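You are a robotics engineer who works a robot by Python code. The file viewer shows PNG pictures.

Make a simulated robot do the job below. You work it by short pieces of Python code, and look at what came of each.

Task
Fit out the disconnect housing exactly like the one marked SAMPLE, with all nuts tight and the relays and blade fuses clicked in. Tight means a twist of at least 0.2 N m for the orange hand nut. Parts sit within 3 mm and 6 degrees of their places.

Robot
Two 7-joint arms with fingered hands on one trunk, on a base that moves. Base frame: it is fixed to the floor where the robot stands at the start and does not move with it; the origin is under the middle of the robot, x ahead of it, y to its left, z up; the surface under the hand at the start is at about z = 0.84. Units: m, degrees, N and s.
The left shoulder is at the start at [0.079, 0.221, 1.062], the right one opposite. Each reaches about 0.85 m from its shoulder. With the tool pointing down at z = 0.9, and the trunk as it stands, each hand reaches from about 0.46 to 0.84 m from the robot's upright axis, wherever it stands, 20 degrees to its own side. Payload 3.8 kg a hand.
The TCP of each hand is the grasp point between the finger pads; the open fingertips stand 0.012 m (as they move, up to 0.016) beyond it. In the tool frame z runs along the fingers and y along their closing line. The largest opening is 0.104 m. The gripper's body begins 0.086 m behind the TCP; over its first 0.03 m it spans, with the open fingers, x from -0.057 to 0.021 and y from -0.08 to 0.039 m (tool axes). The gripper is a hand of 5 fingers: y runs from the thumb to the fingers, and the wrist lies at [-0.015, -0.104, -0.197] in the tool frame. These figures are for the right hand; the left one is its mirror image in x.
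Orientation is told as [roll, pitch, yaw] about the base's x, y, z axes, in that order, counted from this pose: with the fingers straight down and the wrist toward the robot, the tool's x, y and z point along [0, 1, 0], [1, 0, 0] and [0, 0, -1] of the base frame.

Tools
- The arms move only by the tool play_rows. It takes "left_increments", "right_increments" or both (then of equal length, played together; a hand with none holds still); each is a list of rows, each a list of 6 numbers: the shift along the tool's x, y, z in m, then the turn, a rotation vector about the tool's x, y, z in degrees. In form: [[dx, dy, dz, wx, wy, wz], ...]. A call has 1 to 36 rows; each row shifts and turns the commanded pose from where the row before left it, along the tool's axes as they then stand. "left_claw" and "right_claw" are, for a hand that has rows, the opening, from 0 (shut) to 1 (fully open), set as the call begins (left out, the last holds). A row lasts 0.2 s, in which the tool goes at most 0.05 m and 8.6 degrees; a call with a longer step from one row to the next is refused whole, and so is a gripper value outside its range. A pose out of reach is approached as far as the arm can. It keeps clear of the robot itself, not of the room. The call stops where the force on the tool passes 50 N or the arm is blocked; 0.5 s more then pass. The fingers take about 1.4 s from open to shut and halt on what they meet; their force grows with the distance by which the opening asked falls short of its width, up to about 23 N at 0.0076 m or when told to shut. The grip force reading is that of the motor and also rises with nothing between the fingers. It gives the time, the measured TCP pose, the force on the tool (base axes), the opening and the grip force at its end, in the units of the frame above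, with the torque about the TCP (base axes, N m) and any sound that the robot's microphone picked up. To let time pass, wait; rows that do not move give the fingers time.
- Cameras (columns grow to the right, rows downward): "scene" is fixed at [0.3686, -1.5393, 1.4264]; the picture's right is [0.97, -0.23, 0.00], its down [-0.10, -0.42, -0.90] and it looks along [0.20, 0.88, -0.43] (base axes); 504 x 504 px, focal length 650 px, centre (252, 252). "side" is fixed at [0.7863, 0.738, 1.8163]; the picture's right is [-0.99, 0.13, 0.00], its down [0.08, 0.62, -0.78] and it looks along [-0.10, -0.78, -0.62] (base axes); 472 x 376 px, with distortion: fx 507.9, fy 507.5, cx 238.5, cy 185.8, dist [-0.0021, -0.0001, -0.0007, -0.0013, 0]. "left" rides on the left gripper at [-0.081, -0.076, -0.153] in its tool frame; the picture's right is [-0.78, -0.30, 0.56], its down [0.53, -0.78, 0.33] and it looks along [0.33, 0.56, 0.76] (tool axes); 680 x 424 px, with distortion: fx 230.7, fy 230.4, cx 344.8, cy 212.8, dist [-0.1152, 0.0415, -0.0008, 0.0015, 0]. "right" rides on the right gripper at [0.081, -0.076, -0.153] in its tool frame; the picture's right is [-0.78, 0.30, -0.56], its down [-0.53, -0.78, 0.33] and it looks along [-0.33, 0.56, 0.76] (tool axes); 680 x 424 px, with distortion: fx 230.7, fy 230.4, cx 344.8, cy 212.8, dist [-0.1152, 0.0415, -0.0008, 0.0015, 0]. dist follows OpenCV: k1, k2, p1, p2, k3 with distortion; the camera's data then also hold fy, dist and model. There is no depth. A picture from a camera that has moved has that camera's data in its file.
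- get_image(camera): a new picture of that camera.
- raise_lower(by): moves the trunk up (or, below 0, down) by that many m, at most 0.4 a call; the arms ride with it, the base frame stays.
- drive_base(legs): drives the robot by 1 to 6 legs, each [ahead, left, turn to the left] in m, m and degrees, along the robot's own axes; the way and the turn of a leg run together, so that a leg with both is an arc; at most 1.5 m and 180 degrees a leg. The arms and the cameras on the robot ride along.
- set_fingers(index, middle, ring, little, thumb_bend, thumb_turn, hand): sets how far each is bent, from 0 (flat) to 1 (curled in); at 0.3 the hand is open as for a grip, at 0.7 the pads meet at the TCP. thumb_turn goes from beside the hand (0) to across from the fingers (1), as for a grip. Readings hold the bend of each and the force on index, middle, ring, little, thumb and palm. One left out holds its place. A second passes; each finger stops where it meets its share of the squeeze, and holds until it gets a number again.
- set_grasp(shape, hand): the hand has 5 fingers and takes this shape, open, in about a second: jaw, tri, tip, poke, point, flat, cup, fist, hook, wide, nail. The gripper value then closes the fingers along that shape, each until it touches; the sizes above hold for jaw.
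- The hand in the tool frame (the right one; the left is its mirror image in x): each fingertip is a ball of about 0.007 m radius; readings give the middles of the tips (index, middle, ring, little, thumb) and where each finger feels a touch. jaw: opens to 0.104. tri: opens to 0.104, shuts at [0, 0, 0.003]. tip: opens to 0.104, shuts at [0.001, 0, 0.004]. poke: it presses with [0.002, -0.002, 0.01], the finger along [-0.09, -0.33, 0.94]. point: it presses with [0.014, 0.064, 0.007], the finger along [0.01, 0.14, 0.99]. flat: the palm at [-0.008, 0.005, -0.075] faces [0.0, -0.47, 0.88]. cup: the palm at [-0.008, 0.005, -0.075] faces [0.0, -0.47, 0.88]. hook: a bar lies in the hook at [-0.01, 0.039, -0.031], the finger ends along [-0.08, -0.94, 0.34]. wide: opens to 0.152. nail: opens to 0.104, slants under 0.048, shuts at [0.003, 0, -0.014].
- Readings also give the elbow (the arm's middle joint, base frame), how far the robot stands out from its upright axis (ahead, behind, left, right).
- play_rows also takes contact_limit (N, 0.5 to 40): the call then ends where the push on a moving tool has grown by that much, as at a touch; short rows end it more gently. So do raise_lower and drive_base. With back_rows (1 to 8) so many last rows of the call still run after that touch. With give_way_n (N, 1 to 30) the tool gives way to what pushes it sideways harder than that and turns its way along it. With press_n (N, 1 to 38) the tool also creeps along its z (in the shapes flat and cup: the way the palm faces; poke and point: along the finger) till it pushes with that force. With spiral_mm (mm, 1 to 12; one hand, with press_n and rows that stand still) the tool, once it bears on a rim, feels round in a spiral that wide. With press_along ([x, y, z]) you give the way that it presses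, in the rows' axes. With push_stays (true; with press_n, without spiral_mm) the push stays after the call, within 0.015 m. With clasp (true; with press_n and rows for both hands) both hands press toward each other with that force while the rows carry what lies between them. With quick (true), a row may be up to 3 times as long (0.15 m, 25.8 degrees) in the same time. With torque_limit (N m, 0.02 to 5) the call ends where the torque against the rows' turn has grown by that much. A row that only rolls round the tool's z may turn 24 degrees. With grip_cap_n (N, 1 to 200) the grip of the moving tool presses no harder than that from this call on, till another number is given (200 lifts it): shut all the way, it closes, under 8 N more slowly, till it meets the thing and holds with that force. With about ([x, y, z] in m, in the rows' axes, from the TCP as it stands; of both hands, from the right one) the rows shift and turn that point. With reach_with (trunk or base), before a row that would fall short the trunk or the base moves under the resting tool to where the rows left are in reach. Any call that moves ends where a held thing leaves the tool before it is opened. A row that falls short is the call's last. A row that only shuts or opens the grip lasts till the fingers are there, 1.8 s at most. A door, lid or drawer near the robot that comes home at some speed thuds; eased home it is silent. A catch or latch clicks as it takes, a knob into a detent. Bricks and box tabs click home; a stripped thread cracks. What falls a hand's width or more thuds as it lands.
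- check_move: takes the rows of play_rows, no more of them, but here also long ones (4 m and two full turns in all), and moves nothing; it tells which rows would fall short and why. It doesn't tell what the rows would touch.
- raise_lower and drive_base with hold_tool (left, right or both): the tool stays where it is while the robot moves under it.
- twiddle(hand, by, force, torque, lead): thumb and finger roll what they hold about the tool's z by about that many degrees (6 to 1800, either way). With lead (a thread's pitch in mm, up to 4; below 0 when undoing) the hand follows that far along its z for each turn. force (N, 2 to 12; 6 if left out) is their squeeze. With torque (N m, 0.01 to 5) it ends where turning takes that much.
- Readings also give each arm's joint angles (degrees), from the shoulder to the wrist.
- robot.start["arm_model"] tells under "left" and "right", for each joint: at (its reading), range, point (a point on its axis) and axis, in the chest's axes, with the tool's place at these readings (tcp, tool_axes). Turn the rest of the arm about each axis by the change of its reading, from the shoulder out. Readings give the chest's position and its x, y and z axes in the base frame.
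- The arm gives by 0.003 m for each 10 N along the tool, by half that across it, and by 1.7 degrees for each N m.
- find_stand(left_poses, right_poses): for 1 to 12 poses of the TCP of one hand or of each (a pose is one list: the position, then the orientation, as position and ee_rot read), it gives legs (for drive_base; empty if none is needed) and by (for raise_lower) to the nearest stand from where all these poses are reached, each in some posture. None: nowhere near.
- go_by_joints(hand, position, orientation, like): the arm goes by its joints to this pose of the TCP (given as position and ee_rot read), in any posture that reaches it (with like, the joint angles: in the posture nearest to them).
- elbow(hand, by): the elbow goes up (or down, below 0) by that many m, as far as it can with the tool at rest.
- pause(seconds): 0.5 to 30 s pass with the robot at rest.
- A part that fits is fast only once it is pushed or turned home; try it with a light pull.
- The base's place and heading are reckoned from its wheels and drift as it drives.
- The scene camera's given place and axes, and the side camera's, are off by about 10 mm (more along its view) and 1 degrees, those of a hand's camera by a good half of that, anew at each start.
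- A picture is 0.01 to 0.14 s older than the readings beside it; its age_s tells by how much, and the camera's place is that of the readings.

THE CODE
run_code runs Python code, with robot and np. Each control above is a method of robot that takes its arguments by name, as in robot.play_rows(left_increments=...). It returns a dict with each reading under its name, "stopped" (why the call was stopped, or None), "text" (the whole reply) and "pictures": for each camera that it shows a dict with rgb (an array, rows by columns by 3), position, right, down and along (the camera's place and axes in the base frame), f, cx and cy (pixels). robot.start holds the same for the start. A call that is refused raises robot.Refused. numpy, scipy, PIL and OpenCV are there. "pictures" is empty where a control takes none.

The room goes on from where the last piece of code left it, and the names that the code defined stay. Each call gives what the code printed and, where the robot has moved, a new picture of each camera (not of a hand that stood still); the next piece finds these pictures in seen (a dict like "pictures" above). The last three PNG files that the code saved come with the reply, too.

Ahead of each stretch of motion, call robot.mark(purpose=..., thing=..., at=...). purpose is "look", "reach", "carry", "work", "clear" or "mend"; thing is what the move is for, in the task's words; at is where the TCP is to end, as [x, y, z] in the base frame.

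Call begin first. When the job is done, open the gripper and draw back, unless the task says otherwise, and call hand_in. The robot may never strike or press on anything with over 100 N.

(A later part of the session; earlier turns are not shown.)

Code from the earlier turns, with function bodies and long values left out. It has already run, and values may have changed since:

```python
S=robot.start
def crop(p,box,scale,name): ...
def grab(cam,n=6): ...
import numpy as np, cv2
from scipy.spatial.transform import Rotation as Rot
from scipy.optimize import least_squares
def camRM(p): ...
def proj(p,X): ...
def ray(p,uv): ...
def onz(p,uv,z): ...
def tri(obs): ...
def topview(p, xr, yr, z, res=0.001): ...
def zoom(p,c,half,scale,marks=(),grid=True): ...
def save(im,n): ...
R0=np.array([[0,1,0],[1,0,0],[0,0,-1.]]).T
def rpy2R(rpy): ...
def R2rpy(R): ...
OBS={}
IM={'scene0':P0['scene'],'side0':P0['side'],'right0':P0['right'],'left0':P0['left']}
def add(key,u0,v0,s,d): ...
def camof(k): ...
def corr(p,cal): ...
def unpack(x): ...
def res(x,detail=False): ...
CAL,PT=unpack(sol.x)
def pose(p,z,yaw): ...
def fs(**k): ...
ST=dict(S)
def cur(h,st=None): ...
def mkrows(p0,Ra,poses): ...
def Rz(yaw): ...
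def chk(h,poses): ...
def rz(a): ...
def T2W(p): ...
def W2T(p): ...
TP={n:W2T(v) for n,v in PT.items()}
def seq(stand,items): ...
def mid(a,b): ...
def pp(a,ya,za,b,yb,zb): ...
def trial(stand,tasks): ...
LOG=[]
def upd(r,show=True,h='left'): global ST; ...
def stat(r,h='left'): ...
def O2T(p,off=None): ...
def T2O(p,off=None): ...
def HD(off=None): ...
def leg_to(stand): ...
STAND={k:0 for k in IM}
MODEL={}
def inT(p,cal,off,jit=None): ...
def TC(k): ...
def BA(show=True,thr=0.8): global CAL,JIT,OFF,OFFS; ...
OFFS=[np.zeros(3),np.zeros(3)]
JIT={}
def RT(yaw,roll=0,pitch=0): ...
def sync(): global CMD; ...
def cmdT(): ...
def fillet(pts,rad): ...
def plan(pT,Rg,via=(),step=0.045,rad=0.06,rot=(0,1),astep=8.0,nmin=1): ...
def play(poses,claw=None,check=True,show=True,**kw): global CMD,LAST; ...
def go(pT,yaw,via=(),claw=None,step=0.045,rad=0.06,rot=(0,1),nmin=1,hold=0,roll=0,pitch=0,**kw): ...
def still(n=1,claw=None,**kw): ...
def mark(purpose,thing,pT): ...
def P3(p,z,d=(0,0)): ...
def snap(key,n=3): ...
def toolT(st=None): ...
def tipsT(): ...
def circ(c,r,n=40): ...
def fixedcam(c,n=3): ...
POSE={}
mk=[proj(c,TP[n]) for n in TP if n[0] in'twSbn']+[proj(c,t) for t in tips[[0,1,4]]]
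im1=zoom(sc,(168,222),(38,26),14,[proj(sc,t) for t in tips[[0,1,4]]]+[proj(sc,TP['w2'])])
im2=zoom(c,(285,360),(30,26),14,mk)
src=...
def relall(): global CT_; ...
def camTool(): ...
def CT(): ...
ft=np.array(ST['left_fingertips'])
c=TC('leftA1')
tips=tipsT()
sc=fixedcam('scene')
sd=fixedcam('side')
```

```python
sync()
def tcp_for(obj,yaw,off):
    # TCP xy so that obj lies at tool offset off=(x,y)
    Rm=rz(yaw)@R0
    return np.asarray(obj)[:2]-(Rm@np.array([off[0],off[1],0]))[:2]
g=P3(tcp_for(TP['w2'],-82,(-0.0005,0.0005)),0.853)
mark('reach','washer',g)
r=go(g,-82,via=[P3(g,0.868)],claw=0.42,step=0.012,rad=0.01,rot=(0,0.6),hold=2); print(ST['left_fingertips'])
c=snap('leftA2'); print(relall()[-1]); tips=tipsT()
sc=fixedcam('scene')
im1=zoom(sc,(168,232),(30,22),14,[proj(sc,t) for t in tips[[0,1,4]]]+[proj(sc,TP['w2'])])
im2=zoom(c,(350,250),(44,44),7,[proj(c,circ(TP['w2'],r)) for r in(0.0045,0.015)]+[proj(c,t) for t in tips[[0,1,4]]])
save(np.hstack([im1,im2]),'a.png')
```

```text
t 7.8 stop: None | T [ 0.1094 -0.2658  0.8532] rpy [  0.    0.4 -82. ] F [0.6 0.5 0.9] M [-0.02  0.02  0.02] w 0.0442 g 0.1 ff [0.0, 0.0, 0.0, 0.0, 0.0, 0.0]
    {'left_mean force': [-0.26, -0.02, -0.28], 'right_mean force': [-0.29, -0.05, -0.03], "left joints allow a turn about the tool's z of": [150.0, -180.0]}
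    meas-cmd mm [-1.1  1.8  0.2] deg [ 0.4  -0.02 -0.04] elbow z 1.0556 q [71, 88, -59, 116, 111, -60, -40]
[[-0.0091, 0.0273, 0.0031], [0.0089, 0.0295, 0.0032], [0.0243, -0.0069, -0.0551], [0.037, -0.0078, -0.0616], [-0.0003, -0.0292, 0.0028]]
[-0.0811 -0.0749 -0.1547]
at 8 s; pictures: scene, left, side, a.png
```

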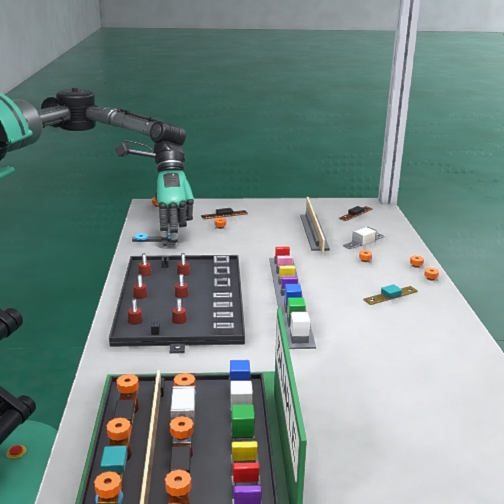

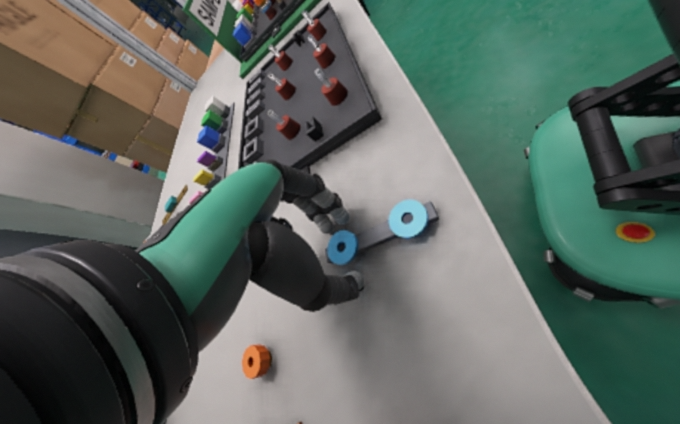

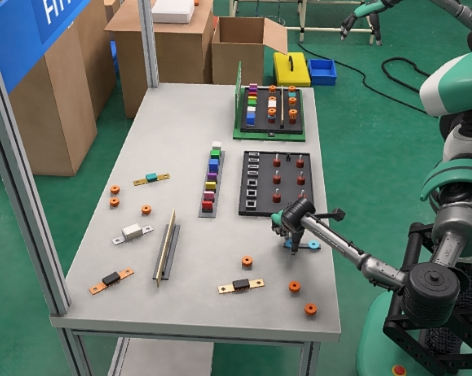

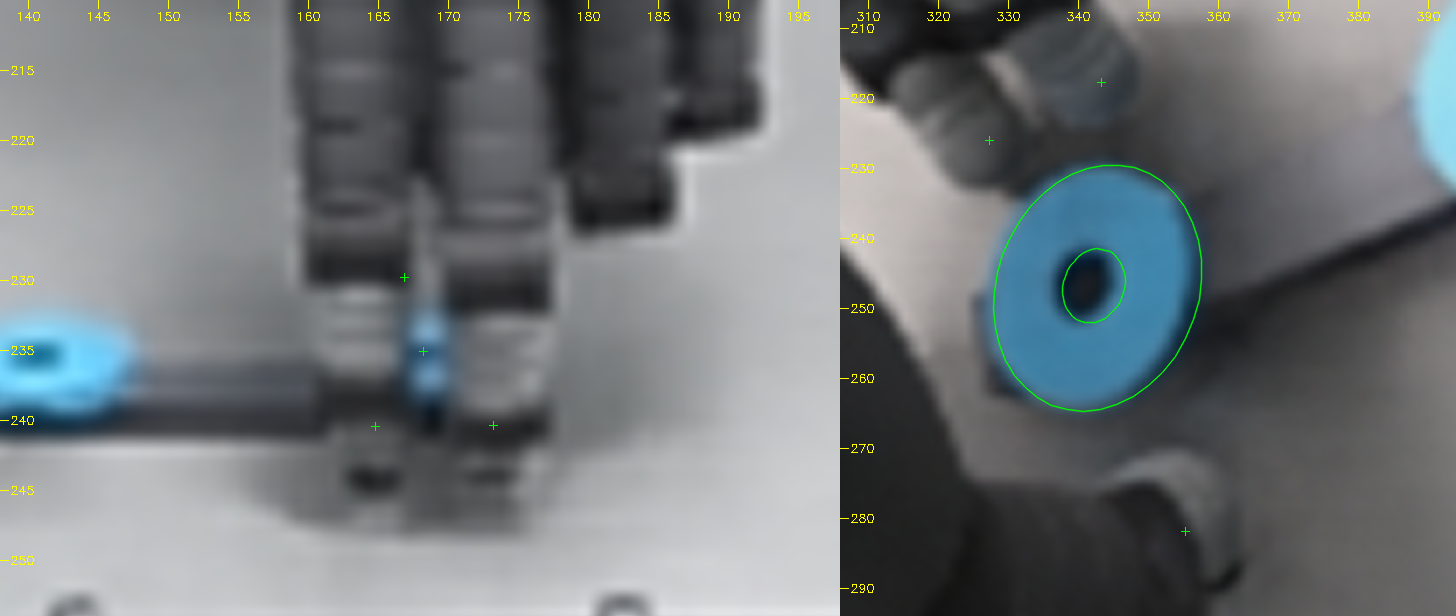

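```python
print(onz(CT(),np.array([341.0,246.6]),0.0019))
def rel(d,dyaw=0,**kw):
    p,rp=cmdT(); return go(p+np.asarray(d,float),rp[2]+dyaw,**kw)
mark('reach','washer',cmdT()[0])
r=rel([0.0003,-0.0008,-0.001],claw=0.0,grip_cap_n=8,hold=5); print(ST['left_fingertips'])
c=snap('leftA3')
save(zoom(c,(345,250),(44,44),9,[proj(CT(),t) for t in np.array(ST['left_fingertips'])[[0,1,4]]]),'a.png')
```

```text
[0.0003 0.002  0.0019]
t 9.5 stop: None | T [ 0.1108 -0.2679  0.852 ] rpy [  0.    0.4 -82. ] F [-0.9 -0.1  0.8] M [ 0.   -0.02  0.  ] w 0.0212 g 5.6 ff [2.0, 3.1, 0.0, 0.0, 5.0, 0.1]
    {'left_mean force': [-0.08, -0.09, 0.23], 'left_touch': [[-0.0055, 0.0111, 0.0039], [0.0065, 0.0123, 0.0035], None, None, [0.0011, -0.0138, 0.0023]], 'right_mean force': [0.08, -0.23, 0.07], "left joints allow a turn about the tool's z of": [150.0, -180.0]}
    meas-cmd mm [-0.1  0.5 -0. ] deg [ 0.4  -0.02 -0.04] elbow z 1.0535 q [71, 87, -59, 116, 111, -60, -40]
[[-0.0086, 0.0157, 0.0035], [0.0078, 0.0166, 0.0038], [0.0243, -0.0072, -0.0569], [0.0362, -0.0081, -0.0639], [-0.0003, -0.0202, 0.0031]]
at 9 s; pictures: scene, left, side, a.png
```

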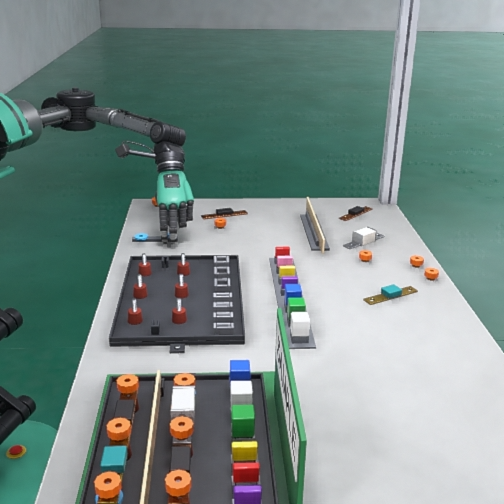

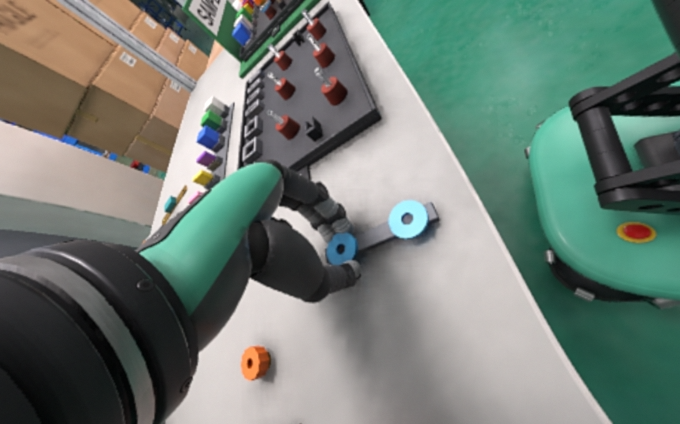

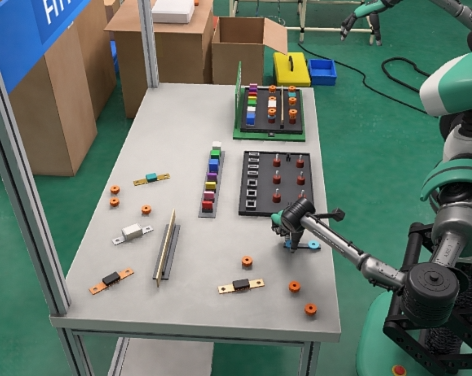

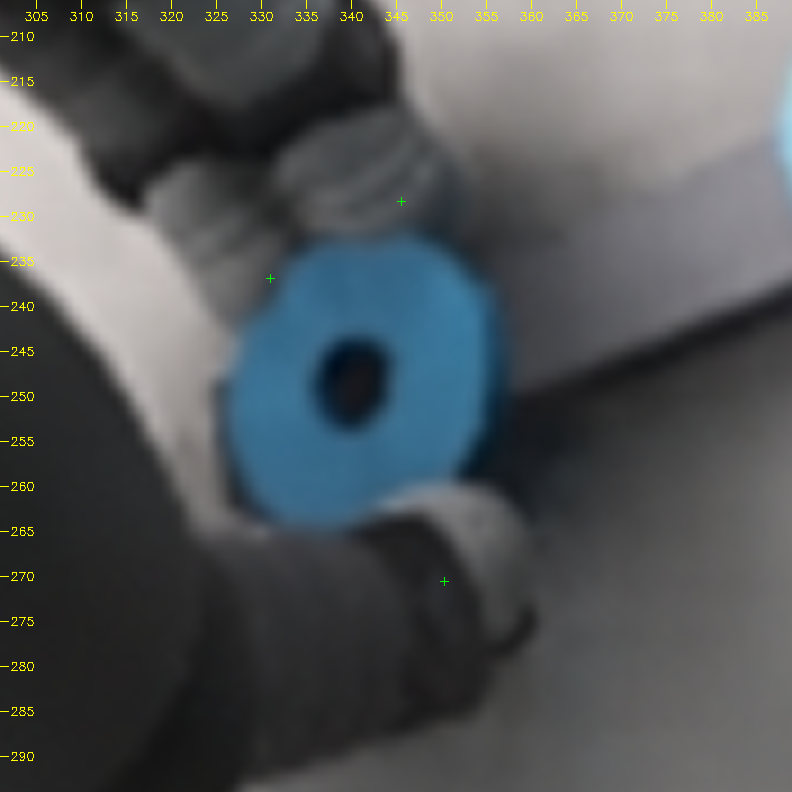

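```python
wo=onz(CT(),np.array([340.2,248.7]),0.001); print(wo)
g=P3(tcp_for(TP['tFL'],-35,wo),0.905)
mark('carry','washer',P3(g,0.874))
p=cmdT()[0]
r=go(g,-35,via=[P3(p,0.925),P3(g,0.93)],rad=0.04,step=0.035,rot=(0.1,0.85),hold=1); print(ST['left_fingertips'])
c=snap('leftA4'); print(relall()[-1])
mk=[proj(c,TP[n]) for n in TP if n[0] in'tSb' and n!='blue']
save(zoom(c,(390,220),(130,110),5,mk),'a.png')
sc=fixedcam('scene'); tp,tR=toolT()
save(zoom(sc,(182,252),(30,28),14,[proj(sc,circ(tp+tR@wo,0.015)),proj(sc,TP['tFL'])]),'b.png')
```

```text
[0.0012 0.0002 0.001 ]
t 12.1 stop: None | T [ 0.1472 -0.4483  0.9052] rpy [  0.3   0.1 -35. ] F [ 0.8  0.8 -1.1] M [-0.01  0.03 -0.01] w 0.0212 g 8.0 ff [3.2, 4.1, 0.0, 0.0, 7.1, 0.0]
    {'left_touch': [[-0.0062, 0.0105, 0.0035], [0.007, 0.0122, 0.0045], None, None, [0.0003, -0.0137, 0.0035]], "left joints allow a turn about the tool's z of": [190.0, -150.0]}
    meas-cmd mm [-2.   0.6  0.2] deg [ 0.28 -0.14 -0.05] elbow z 1.0146 q [87, 50, -63, 115, 59, -80, 44]
[[-0.0095, 0.0151, 0.0033], [0.0084, 0.0163, 0.0042], [0.0246, -0.0041, -0.0651], [0.0373, -0.0057, -0.0707], [-0.0002, -0.0188, 0.0023]]
[-0.0821 -0.0764 -0.1524]
at 12 s; pictures: scene, left, side, a.png, b.png
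```

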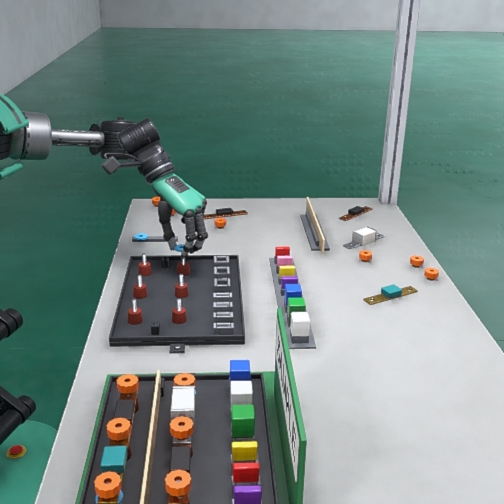

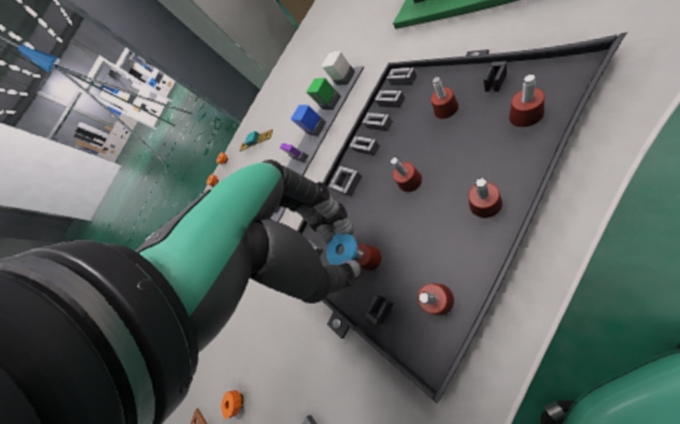

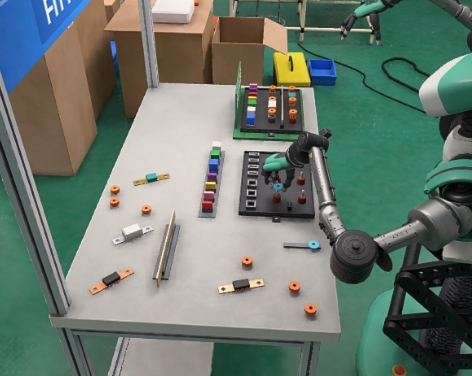

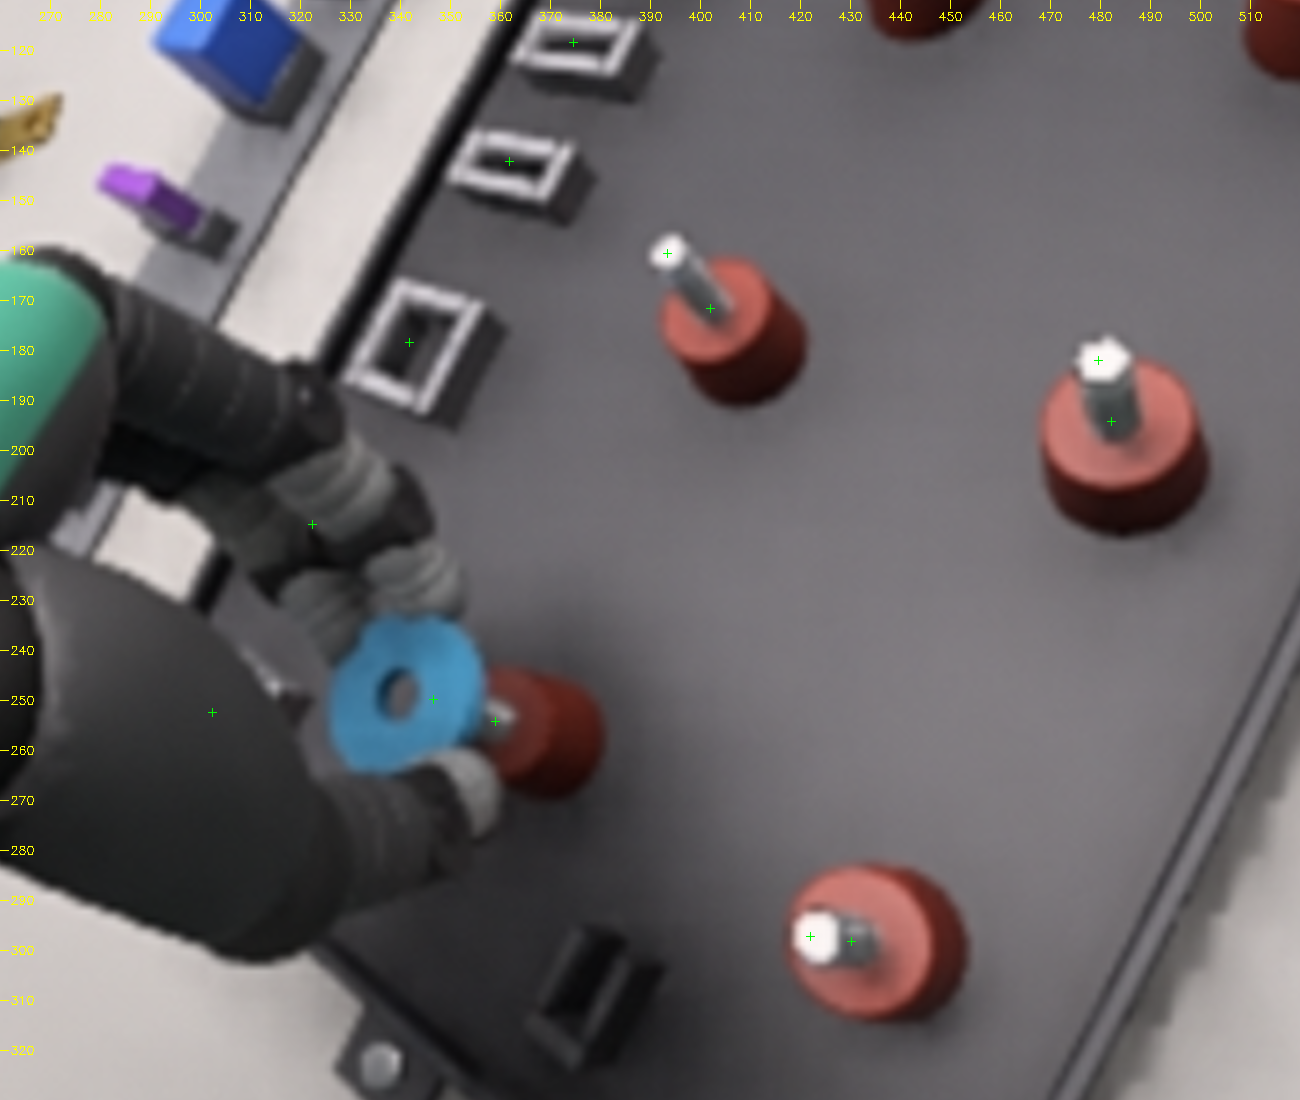

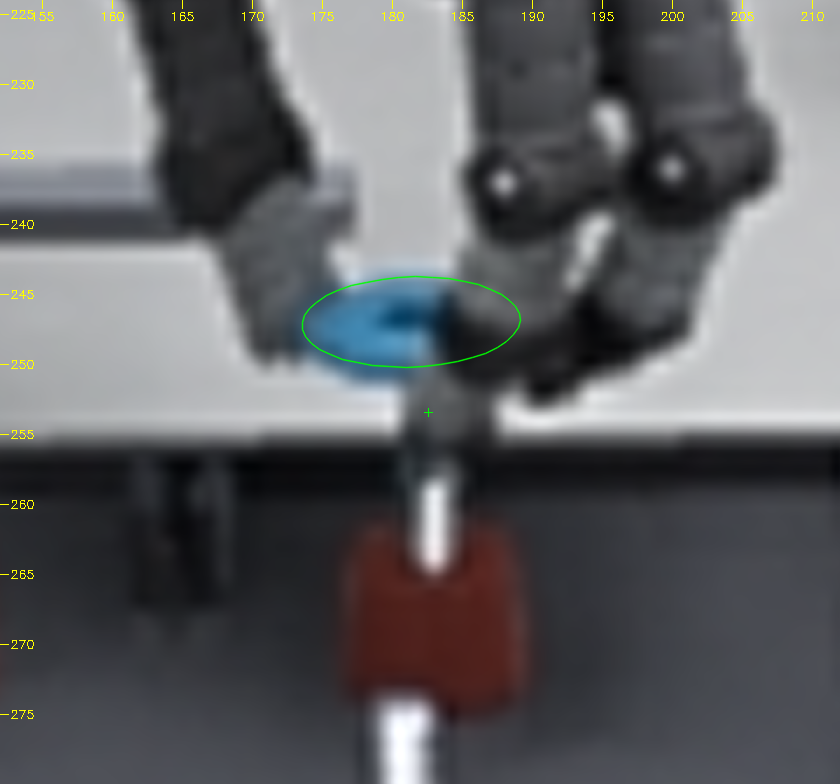

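```python
lib6='''
from scipy.ndimage import map_coordinates, gaussian_filter1d
from scipy.spatial import ConvexHull
def feat(rgb,kind):
    f=rgb.astype(np.float32); R,G,B=f[...,0],f[...,1],f[...,2]
    return {'red':R-0.5*(G+B),'blue':B-R,'gray':(R+G+B)/3,'orange':R-B,'dark':-(R+G+B)/3,'green':G-0.5*(R+B)}[kind]
def edgefind(F,uv,nrm,rng=3.0,minstep=6):
    # F is high inside, nrm points outward
    s=np.arange(-rng-1,rng+1.01,0.2); X=uv[:,None,:]+s[None,:,None]*nrm[:,None,:]
    v=map_coordinates(F,[X[...,1],X[...,0]],order=3,mode='nearest',prefilter=True)
    g=-gaussian_filter1d(v,2.5,axis=1,order=1)/0.2
    g[:,:5]=-1e9; g[:,-5:]=-1e9
    i=g.argmax(1); ok=(i>5)&(i<len(s)-6); i=np.clip(i,6,len(s)-7); a=np.arange(len(i))
    y0,y1,y2=g[a,i-1],g[a,i],g[a,i+1]; d=s[i]+0.2*0.5*(y0-y2)/(y0-2*y1+y2-1e-9)
    H,W=F.shape; ok&=(y1>minstep)&(uv[:,0]>4)&(uv[:,0]<W-5)&(uv[:,1]>4)&(uv[:,1]<H-5)
    return uv+d[:,None]*nrm,ok
def hull_sel(c,X,maxlen=None):
    uv=proj(c,X); h=ConvexHull(uv).vertices; u=uv[h]
    t=np.roll(u,-1,0)-np.roll(u,1,0); n=np.c_[t[:,1],-t[:,0]]; n/=np.linalg.norm(n,axis=1)[:,None]
    if np.mean(np.sum(n*(u-u.mean(0)),1))<0: n=-n
    return h,u,n
def cone(cen,r1,z1,r2,z2,n=48):
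    return np.vstack([circ([cen[0],cen[1],z1+(z2-z1)*t],r1+(r2-r1)*t,n) for t in (0,1)])
def movecam(c,d):
    # d: du,dv,dz, rotvec about pivot
    q=dict(c); Rm=Rot.from_rotvec(d[3:6]).as_matrix(); piv=c.get('pivot',c['position'])
    q['position']=Rm@(np.asarray(c['position'])-piv)+piv+d[:3]; q['right'],q['down'],q['along']=camRM(c)@Rm.T
    return q
def toolfrom(c):
    # tool pose in table frame from a (refined) left camera
    ct=CT(); Rm=camRM(c).T@camRM(ct); return np.asarray(c['position'])-Rm@ct['position'],Rm
def camfrom(p,Rm,rgb=None):
    ct=CT(); q=dict(ct); q['position']=p+Rm@ct['position']; q['right'],q['down'],q['along']=camRM(ct)@Rm.T; q['rgb']=rgb; q['pivot']=p
    return q
def bestcam(k):
    # mean of the two noisy pose readings
    p1,R1=toolfrom(inT(IM[k],CAL['left'],OFFS[STAND[k]])); p_,R_=POSE[k][0]; off=OFFS[STAND[k]]
    p2,R2=O2T(p_,off),rz(-HD(off))@R_
    p1=O2T(IM[k]['position'],off)-R1@CT_['position']
    Rm=Rot.from_matrix([R1,R2]).mean().as_matrix()
    p1=O2T(IM[k]['position'],off)-Rm@CT_['position']
    return camfrom((p1+p2)/2,Rm,IM[k]['rgb'])
def handmask(c):
    g=c['rgb'].astype(int); m=np.zeros(g.shape[:2],np.uint8)
    cv2.fillPoly(m,[np.array([(0,245),(135,240),(200,185),(262,155),(330,178),(358,215),(366,285),(320,310),(262,300),(205,355),(165,424),(0,424)])],1)
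    return m>0
STUDS=['NL','NM','NR','FL','FM','FR']
INS=dict(r1=0.011,z1=0.8693,r2=0.0125,z2=0.847)
def ins_edges(c,which=STUDS,g=None,rng=3.0,excl=None):
    g=g or INS; F=feat(c['rgb'],'red'); out=[]; hm=handmask(c) if 'dist' in c and c['f']<300 else None
    for s in which:
        X=cone(MODEL['t'+s],g['r1'],g['z1'],g['r2'],g['z2'])
        uv=proj(c,X)
        if uv.min()<-20 or uv[:,0].max()>700 or uv[:,1].max()>520 or ((X[0]-c['position'])@np.asarray(c['along']))<0.05: continue
        h,u,n=hull_sel(c,X); m,ok=edgefind(F,u,n,rng)
        st=proj(c,cone(MODEL['t'+s],0.006,g['z1'],0.006,g['z1']+0.024,16)); hp=st[ConvexHull(st).vertices].astype(np.float32)
        ok&=np.array([cv2.pointPolygonTest(hp,tuple(map(float,q)),True)<-1 for q in u])
        if hm is not None: ok&=~hm[np.clip(u[:,1].astype(int),0,423),np.clip(u[:,0].astype(int),0,679)]
        if ok.sum()>6: out.append((s,h[ok],m[ok],n[ok]))
    return out
def sock_edges(c,rng=2.5,which=range(1,8)):
    F=feat(c['rgb'],'gray'); out=[]; hm=handmask(c) if c['f']<300 else None
    return out
'''
open('lib6.py','w').write(lib6); exec(lib6)
keys=['leftA1','leftA2','leftA4','leftA0']
cams={k:bestcam(k) for k in keys}
g=dict(INS); D={k:np.zeros(6) for k in keys}
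for it in range(4):
    E={k:ins_edges(movecam(cams[k],D[k]),g=g) for k in keys}
    def res(x):
        r=[]
        for i,k in enumerate(keys):
            d=x[4+6*i:10+6*i]; cc=movecam(cams[k],d)
            for s,h,m,n in E[k]:
                r.append(np.sum((proj(cc,cone(MODEL['t'+s],x[0],x[1],x[2],x[3])[h])-m)*n,1)/0.5)
            r.append(d/np.r_[[0.0006]*3,[np.radians(0.12)]*3])
        return np.concatenate(r)
    sol=least_squares(res,np.r_[[g['r1'],g['z1'],g['r2'],g['z2']],np.concatenate([D[k] for k in keys])],loss='soft_l1',x_scale='jac')
    g=dict(zip(['r1','z1','r2','z2'],sol.x[:4])); D={k:sol.x[4+6*i:10+6*i] for i,k in enumerate(keys)}
print(g,np.median(np.abs(sol.fun))*0.5)
for k in keys: print(k,D[k][:3]*1000,np.degrees(D[k][3:]),[(s,len(h)) for s,h,m,n in E[k]])
c=movecam(cams['leftA4'],D['leftA4'])
def insmarks(c,g):
    mk=[]
    for s in STUDS:
        X=cone(MODEL['t'+s],g['r1'],g['z1'],g['r2'],g['z2']); mk+=[hull_sel(c,X)[1],proj(c,X[:48]),proj(c,circ(TP['t'+s],0.004))]
    return mk
save(zoom(c,(440,195),(112,125),5,insmarks(c,g)),'a.png')
```

```text
{'r1': np.float64(0.010865488563460559), 'z1': np.float64(0.8693697138847652), 'r2': np.float64(0.012308250665490374), 'z2': np.float64(0.850231009495033)} 0.2108433341211004
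leftA1 [-0.5475 -0.2241  0.3415] [ 0.1868  0.1298 -0.0038] [('NL', 26), ('NM', 38), ('NR', 31), ('FL', 35), ('FM', 34), ('FR', 38)]
leftA2 [-0.8062  0.1292 -0.0101] [ 0.206   0.0745 -0.0201] [('NL', 26), ('NM', 29), ('NR', 34), ('FL', 32), ('FM', 37), ('FR', 36)]
leftA4 [0.4139 0.2168 0.3581] [ 0.0387  0.0486 -0.1222] [('NL', 34), ('NM', 27), ('NR', 31), ('FL', 19), ('FM', 31), ('FR', 39)]
leftA0 [-0.2868 -0.1818 -4.306 ] [ 0.1125  0.3639 -0.1302] [('NL', 37), ('NM', 37), ('NR', 38), ('FL', 37), ('FM', 37), ('FR', 37)]
at 12 s; pictures: a.png
```

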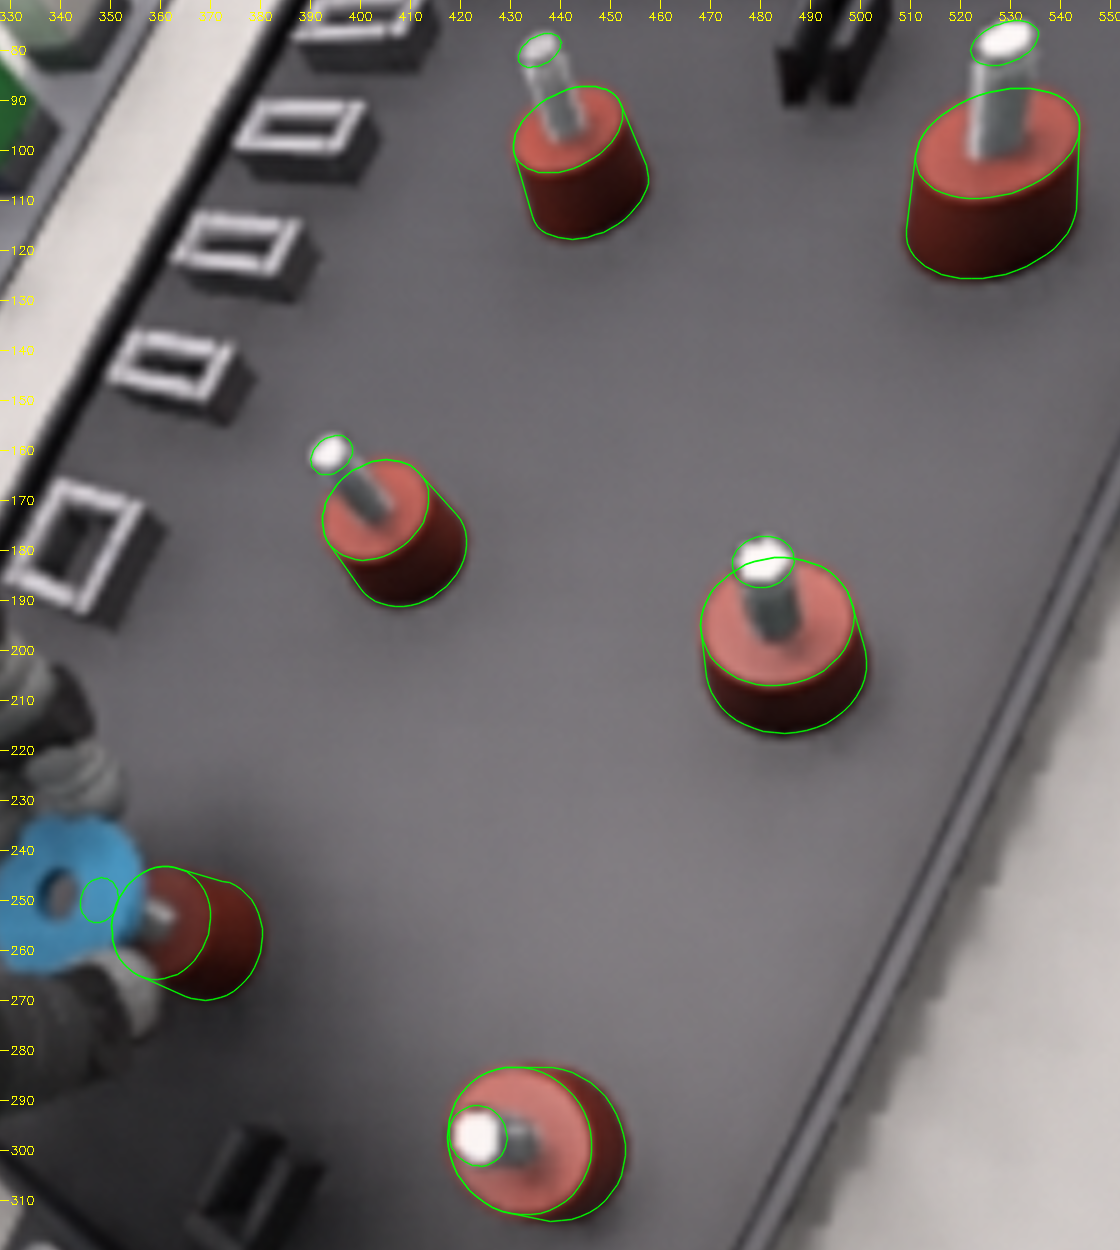

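```python
INS.update(g)
lib7='''
def locate(k,which=STUDS,extra=None,show=True,sp=0.0006,sa=0.12):
    c0=bestcam(k); d=np.zeros(6)
    for it in range(4):
        E=ins_edges(movecam(c0,d),which,rng=3.5 if it==0 else 2.0)
        def res(d):
            cc=movecam(c0,d)
            r=[np.sum((proj(cc,cone(MODEL['t'+s],INS['r1'],INS['z1'],INS['r2'],INS['z2'])[h])-m)*n,1)/0.9 for s,h,m,n in E]
            if extra: r+=[(proj(cc,X)-uv)/0.3 for X,uv in extra]
            return np.concatenate(r+[d/np.r_[[sp,sp,0.0006],[np.radians(sa)]*3]])
        sol=least_squares(res,d,loss='soft_l1',x_scale='jac'); d=sol.x
    c=movecam(c0,d); p,Rm=toolfrom(c)
    if show: print('locate',k,'d mm',(d[:3]*1000).round(2),'deg',np.degrees(d[3:]).round(2),'tool',p.round(4),R2rpy(Rm).round(2),[(s,len(h)) for s,h,m,n in E],'med',np.median(np.abs(sol.fun)).round(2))
    return c,p,Rm
def fitdisc(c,cen,r,kind,rng=2.5,sign=1,fitr=False,minstep=6):
    F=sign*feat(c['rgb'],kind); x=np.array([cen[0],cen[1],r]); z=cen[2]
    for it in range(4):
        X=circ([x[0],x[1],z],x[2],48); h,u,n=hull_sel(c,X); m,ok=edgefind(F,u,n,rng if it==0 else 1.5,minstep)
        sol=least_squares(lambda x:np.r_[np.sum((proj(c,circ([x[0],x[1],z],x[2],48)[h[ok]])-m[ok])*n[ok],1)/0.2,(x[2]-r)/(1 if fitr else 1e-5)],x,loss='cauchy',x_scale=1e-3); x=sol.x
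    return np.array([x[0],x[1],z]),x[2],int(ok.sum())
'''
open('lib7.py','w').write(lib7); exec(lib7)
c,p,Rm=locate('leftA4'); print('cmd',cmdT())
zt=p[2]-0.001
w0=onz(c,np.array([339.6,248.8]),zt)
wc,r_,n_=fitdisc(c,w0,0.015,'blue',fitr=True); print(w0,wc,r_,n_)
X,e=tri([(c,proj(c,w0)),(sc,np.array([181.3,246.7]))]); print('tri',X,e)
print('scene check tFL',proj(sc,TP['tFL']),OBS['tFL']['scene0'])
save(zoom(c,(350,250),(35,30),14,[proj(c,circ(wc,r_)),proj(c,circ(wc,0.0045))]),'a.png')
```

```text
locate leftA4 d mm [0.38 0.21 0.29] deg [ 0.02  0.02 -0.11] tool [ 0.1475 -0.4481  0.9047] [  0.29   0.1  -35.17] [('NL', 34), ('NM', 27), ('NR', 31), ('FL', 19), ('FM', 31), ('FR', 39)] med 0.25
cmd (array([ 0.1492, -0.4489,  0.905 ]), array([  0.,   0., -35.]))
[ 0.1485 -0.4468  0.9037] [ 0.1469 -0.4463  0.9037] 0.015389453094477758 35
tri [ 0.1479 -0.4469  0.9045] [ 0.0024  0.0004  0.0041 -0.0039]
scene check tFL [182.5739 253.4259] [182.4444 253.    ]
at 12 s; pictures: a.png
```

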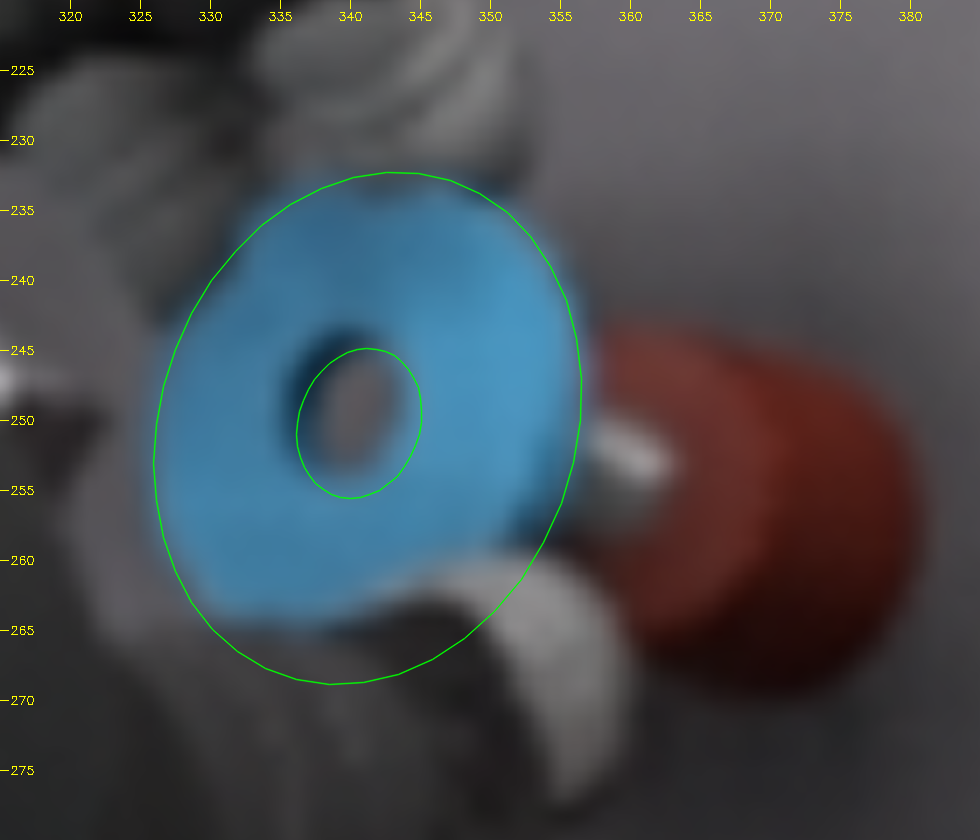

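```python
r=rel([0.0018,-0.0012,-0.009],step=0.004,hold=1)
c=snap('leftA5'); c,p,Rm=locate('leftA5')
wc=onz(c,np.array([339.6,248.75]),p[2]-0.0007); print(wc)
sc=fixedcam('scene')
im1=zoom(c,(345,250),(28,28),14,[proj(c,circ(TP['tFL'],0.0038))])
im2=zoom(sc,(182,255),(20,20),19.6,[proj(sc,wc),proj(sc,TP['tFL'])])
save(np.hstack([im1,im2]),'a.png')
```

```text
t 12.9 stop: None | T [ 0.1501 -0.4491  0.895 ] rpy [  0.3   0.1 -35.1] F [0.8 0.7 0.1] M [-0.01 -0.02  0.  ] w 0.0212 g 8.4 ff [3.1, 4.1, 0.0, 0.0, 7.1, 0.1]
    {'left_touch': [[-0.0063, 0.0111, 0.0033], [0.0075, 0.0119, 0.0041], None, None, [0.001, -0.0139, 0.0031]], "left joints allow a turn about the tool's z of": [190.0, -150.0]}
    meas-cmd mm [-0.9  1.  -1. ] deg [ 0.28 -0.14 -0.15] elbow z 1.009 q [86, 50, -64, 114, 58, -79, 44]
locate leftA5 d mm [-0.07  0.16  0.39] deg [ 0.01  0.   -0.08] tool [ 0.1498 -0.4494  0.8948] [  0.31   0.11 -35.22] [('NL', 33), ('NM', 25), ('NR', 30), ('FL', 19), ('FM', 27), ('FR', 34)] med 0.29
[ 0.1506 -0.4482  0.8941]
at 13 s; pictures: scene, left, side, a.png
```

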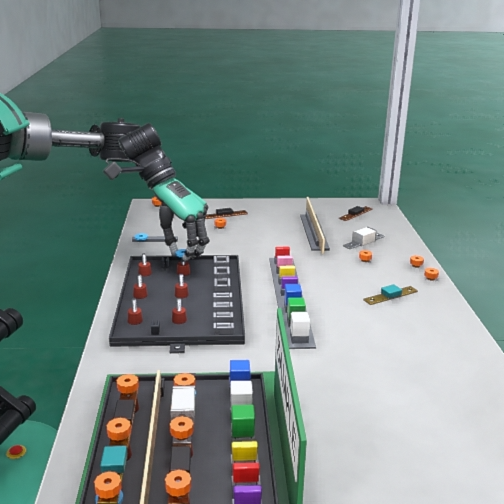

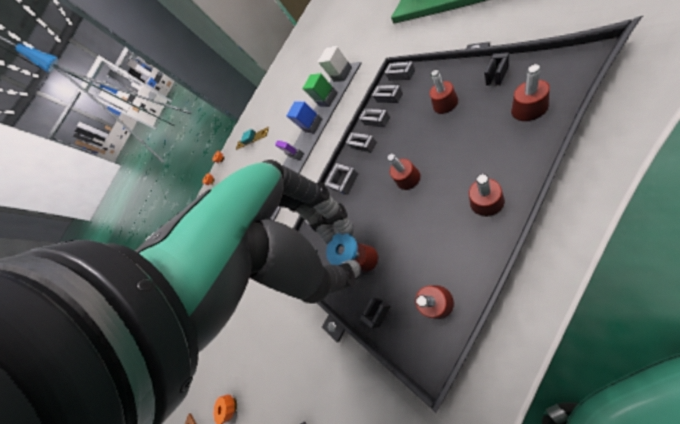

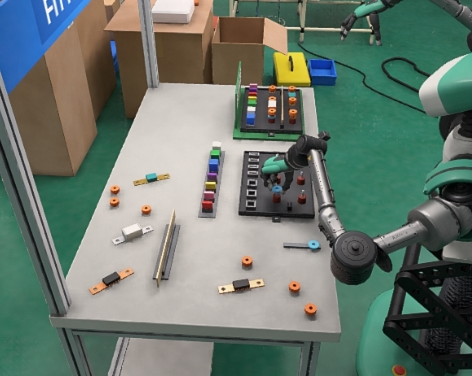

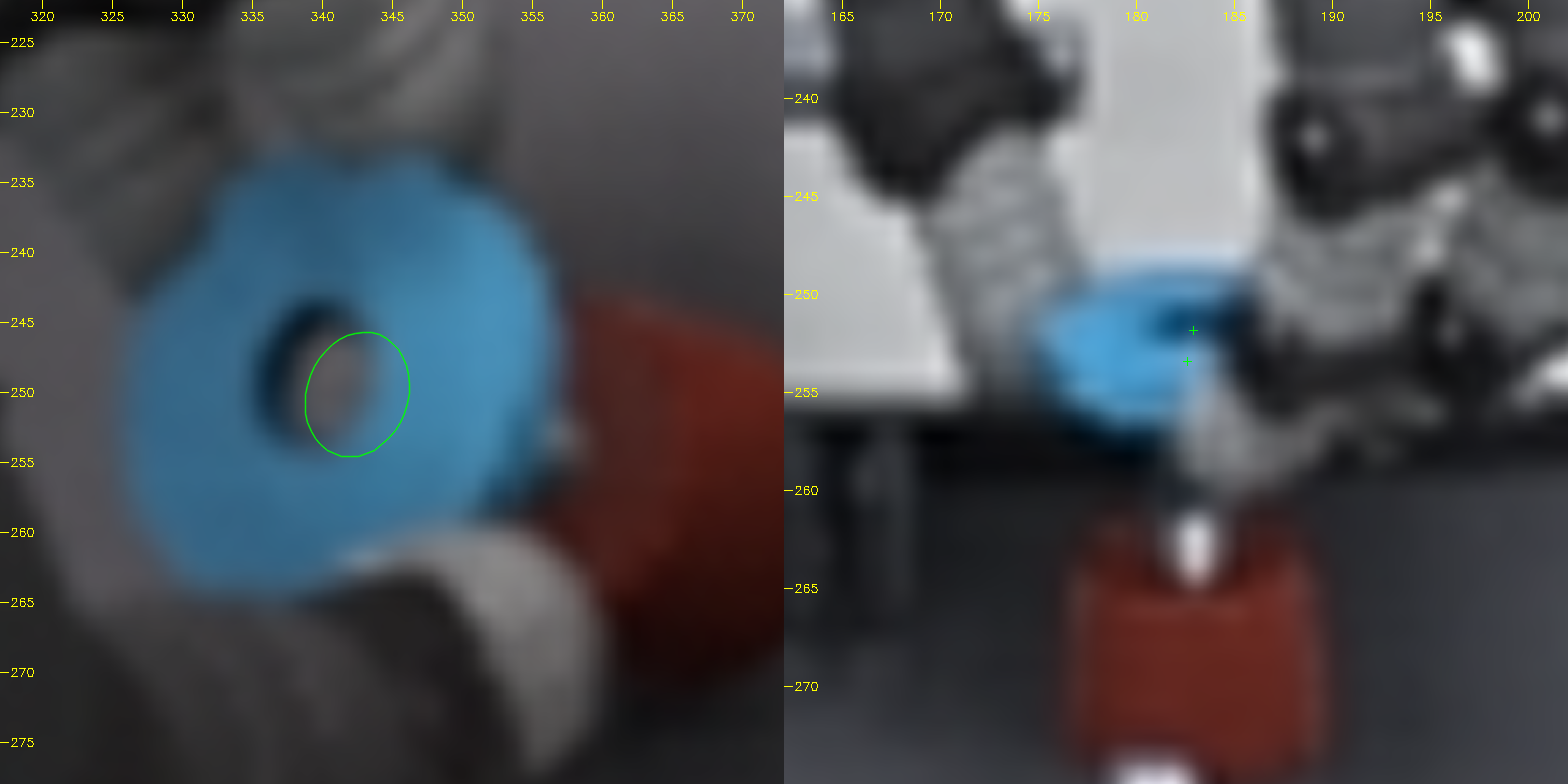

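```python
def down(steps,d=(0,0),**kw):
    p,rp=cmdT(); ps=[]; z=0
    for i,s in enumerate(steps):
        z+=s; ps.append((T2O(p+[d[0],d[1],-z*0.001]),CMD[1]))
    return play(ps,**kw)
r=down([1,1,1,1,2,3,4,3,2,1.5],d=(-0.0003,0.0001),contact_limit=3)
```

```text
t 15.3 stop: None | T [ 0.1482 -0.4492  0.8756] rpy [  0.3   0.1 -35.1] F [ 0.2  0.1 -1. ] M [-0.01 -0.    0.01] w 0.0212 g 7.6 ff [3.2, 4.2, 0.1, 0.0, 7.1, 0.0]
    {'left_touch': [[-0.0069, 0.0115, 0.0029], [0.0079, 0.0121, 0.0046], None, None, [0.0013, -0.014, 0.0036]], "left joints allow a turn about the tool's z of": [190.0, -140.0]}
    meas-cmd mm [-2.4  0.8 -0.9] deg [ 0.28 -0.14 -0.15] elbow z 1.0056 q [84, 51, -66, 115, 56, -76, 45]
at 15 s; pictures: scene, left, side
```

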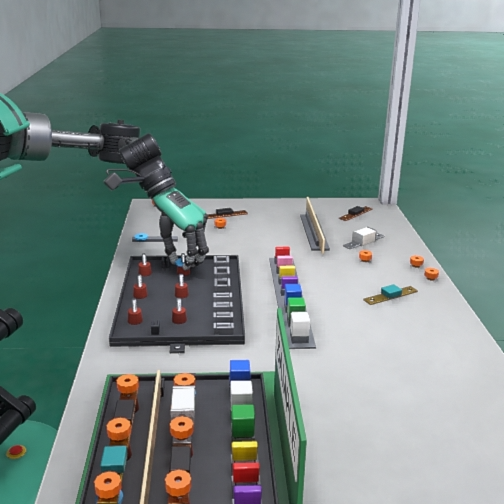

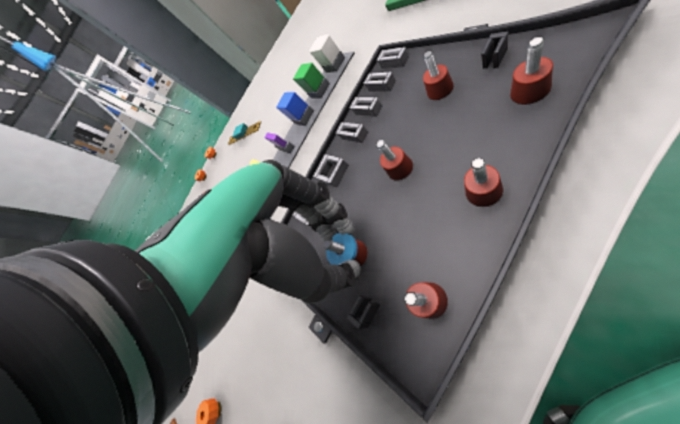

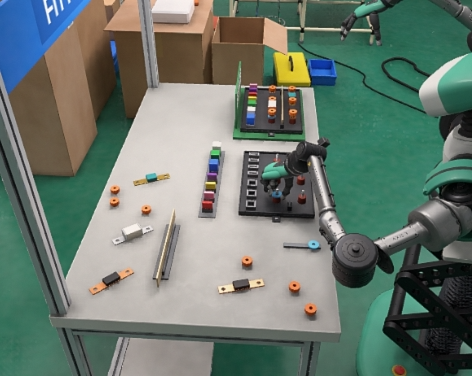

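```python
def blend(k=0.5):
    global CMD
    p,R=cur('left'); CMD=(CMD[0]+k*(p-CMD[0]),CMD[1]@Rot.from_rotvec(k*Rot.from_matrix(CMD[1].T@R).as_rotvec()).as_matrix())
def setcmd(p,Rm):
    global CMD
    CMD=(T2O(p),rz(HD())@Rm)
c=snap('leftA6'); c,p,Rm=locate('leftA6',which=['NL','NM','NR','FM','FR']); setcmd(p,Rm)
mark('clear','washer',P3(p,0.92))
r=still(2,claw=0.42)
g=P3(tcp_for(TP['w1'],-82,(0.0,0.0003)),0.8527)
mark('reach','washer',g)
r=go(g,-82,via=[P3(p,0.93),P3(g,0.925),P3(g,0.87)],rad=0.04,step=0.035,rot=(0.15,0.75),hold=2)
c=snap('leftA7'); c,p,Rm=locate('leftA7')
tips=np.array(ST['left_fingertips'])
save(zoom(c,(345,250),(44,44),9,[proj(c,circ(TP['w1'],r)) for r in(0.0045,0.015)]),'a.png')
```

```text
locate leftA6 d mm [-0.48  0.54 -0.03] deg [-0.01  0.04 -0.08] tool [ 0.149  -0.4491  0.8746] [  0.26   0.1  -35.22] [('NL', 32), ('NM', 28), ('NR', 30), ('FM', 33), ('FR', 37)] med 0.32
t 17.2 stop: None | T [ 0.1483 -0.4493  0.8758] rpy [  0.3   0.1 -35.1] F [-0.5  0.4  0. ] M [0.01 0.   0.03] w 0.0433 g 0.1 ff [0.1, 0.1, 0.0, 0.0, 0.0, 0.0]
    {'left_mean force': [-0.01, -0.06, 0.07], 'right_mean force': [0.0, -0.18, 0.05], "left joints allow a turn about the tool's z of": [190.0, -140.0]}
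    meas-cmd mm [-0.7 -0.2  1.2] deg [ 0.03 -0.03  0.07] elbow z 1.0056 q [84, 51, -66, 115, 56, -76, 45]
t 20.1 stop: None | T [ 0.0489 -0.269   0.8547] rpy [ -0.2   0.1 -81.9] F [ 0.2 -0.2  0.7] M [-0.04  0.   -0.02] w 0.0433 g 0.1 ff [0.0, 0.1, 0.0, 0.0, 0.0, 0.1]
    {'left_mean force': [0.23, -0.16, -0.01], 'right_mean force': [-0.03, 0.31, 0.13], "left joints allow a turn about the tool's z of": [170.0, -40.0]}
    meas-cmd mm [-1.1 -1.   2. ] deg [0.11 0.2  0.06] elbow z 1.084 q [69, 98, -59, 130, 113, -53, -38]
locate leftA7 d mm [-0.64 -0.1  -0.1 ] deg [ 0.15  0.03 -0.06] tool [ 0.0489 -0.2687  0.8541] [ -0.17   0.23 -82.07] [('NL', 30), ('NM', 36), ('NR', 30), ('FL', 10), ('FM', 37), ('FR', 38)] med 0.17
at 20 s; pictures: scene, left, side, a.png
```

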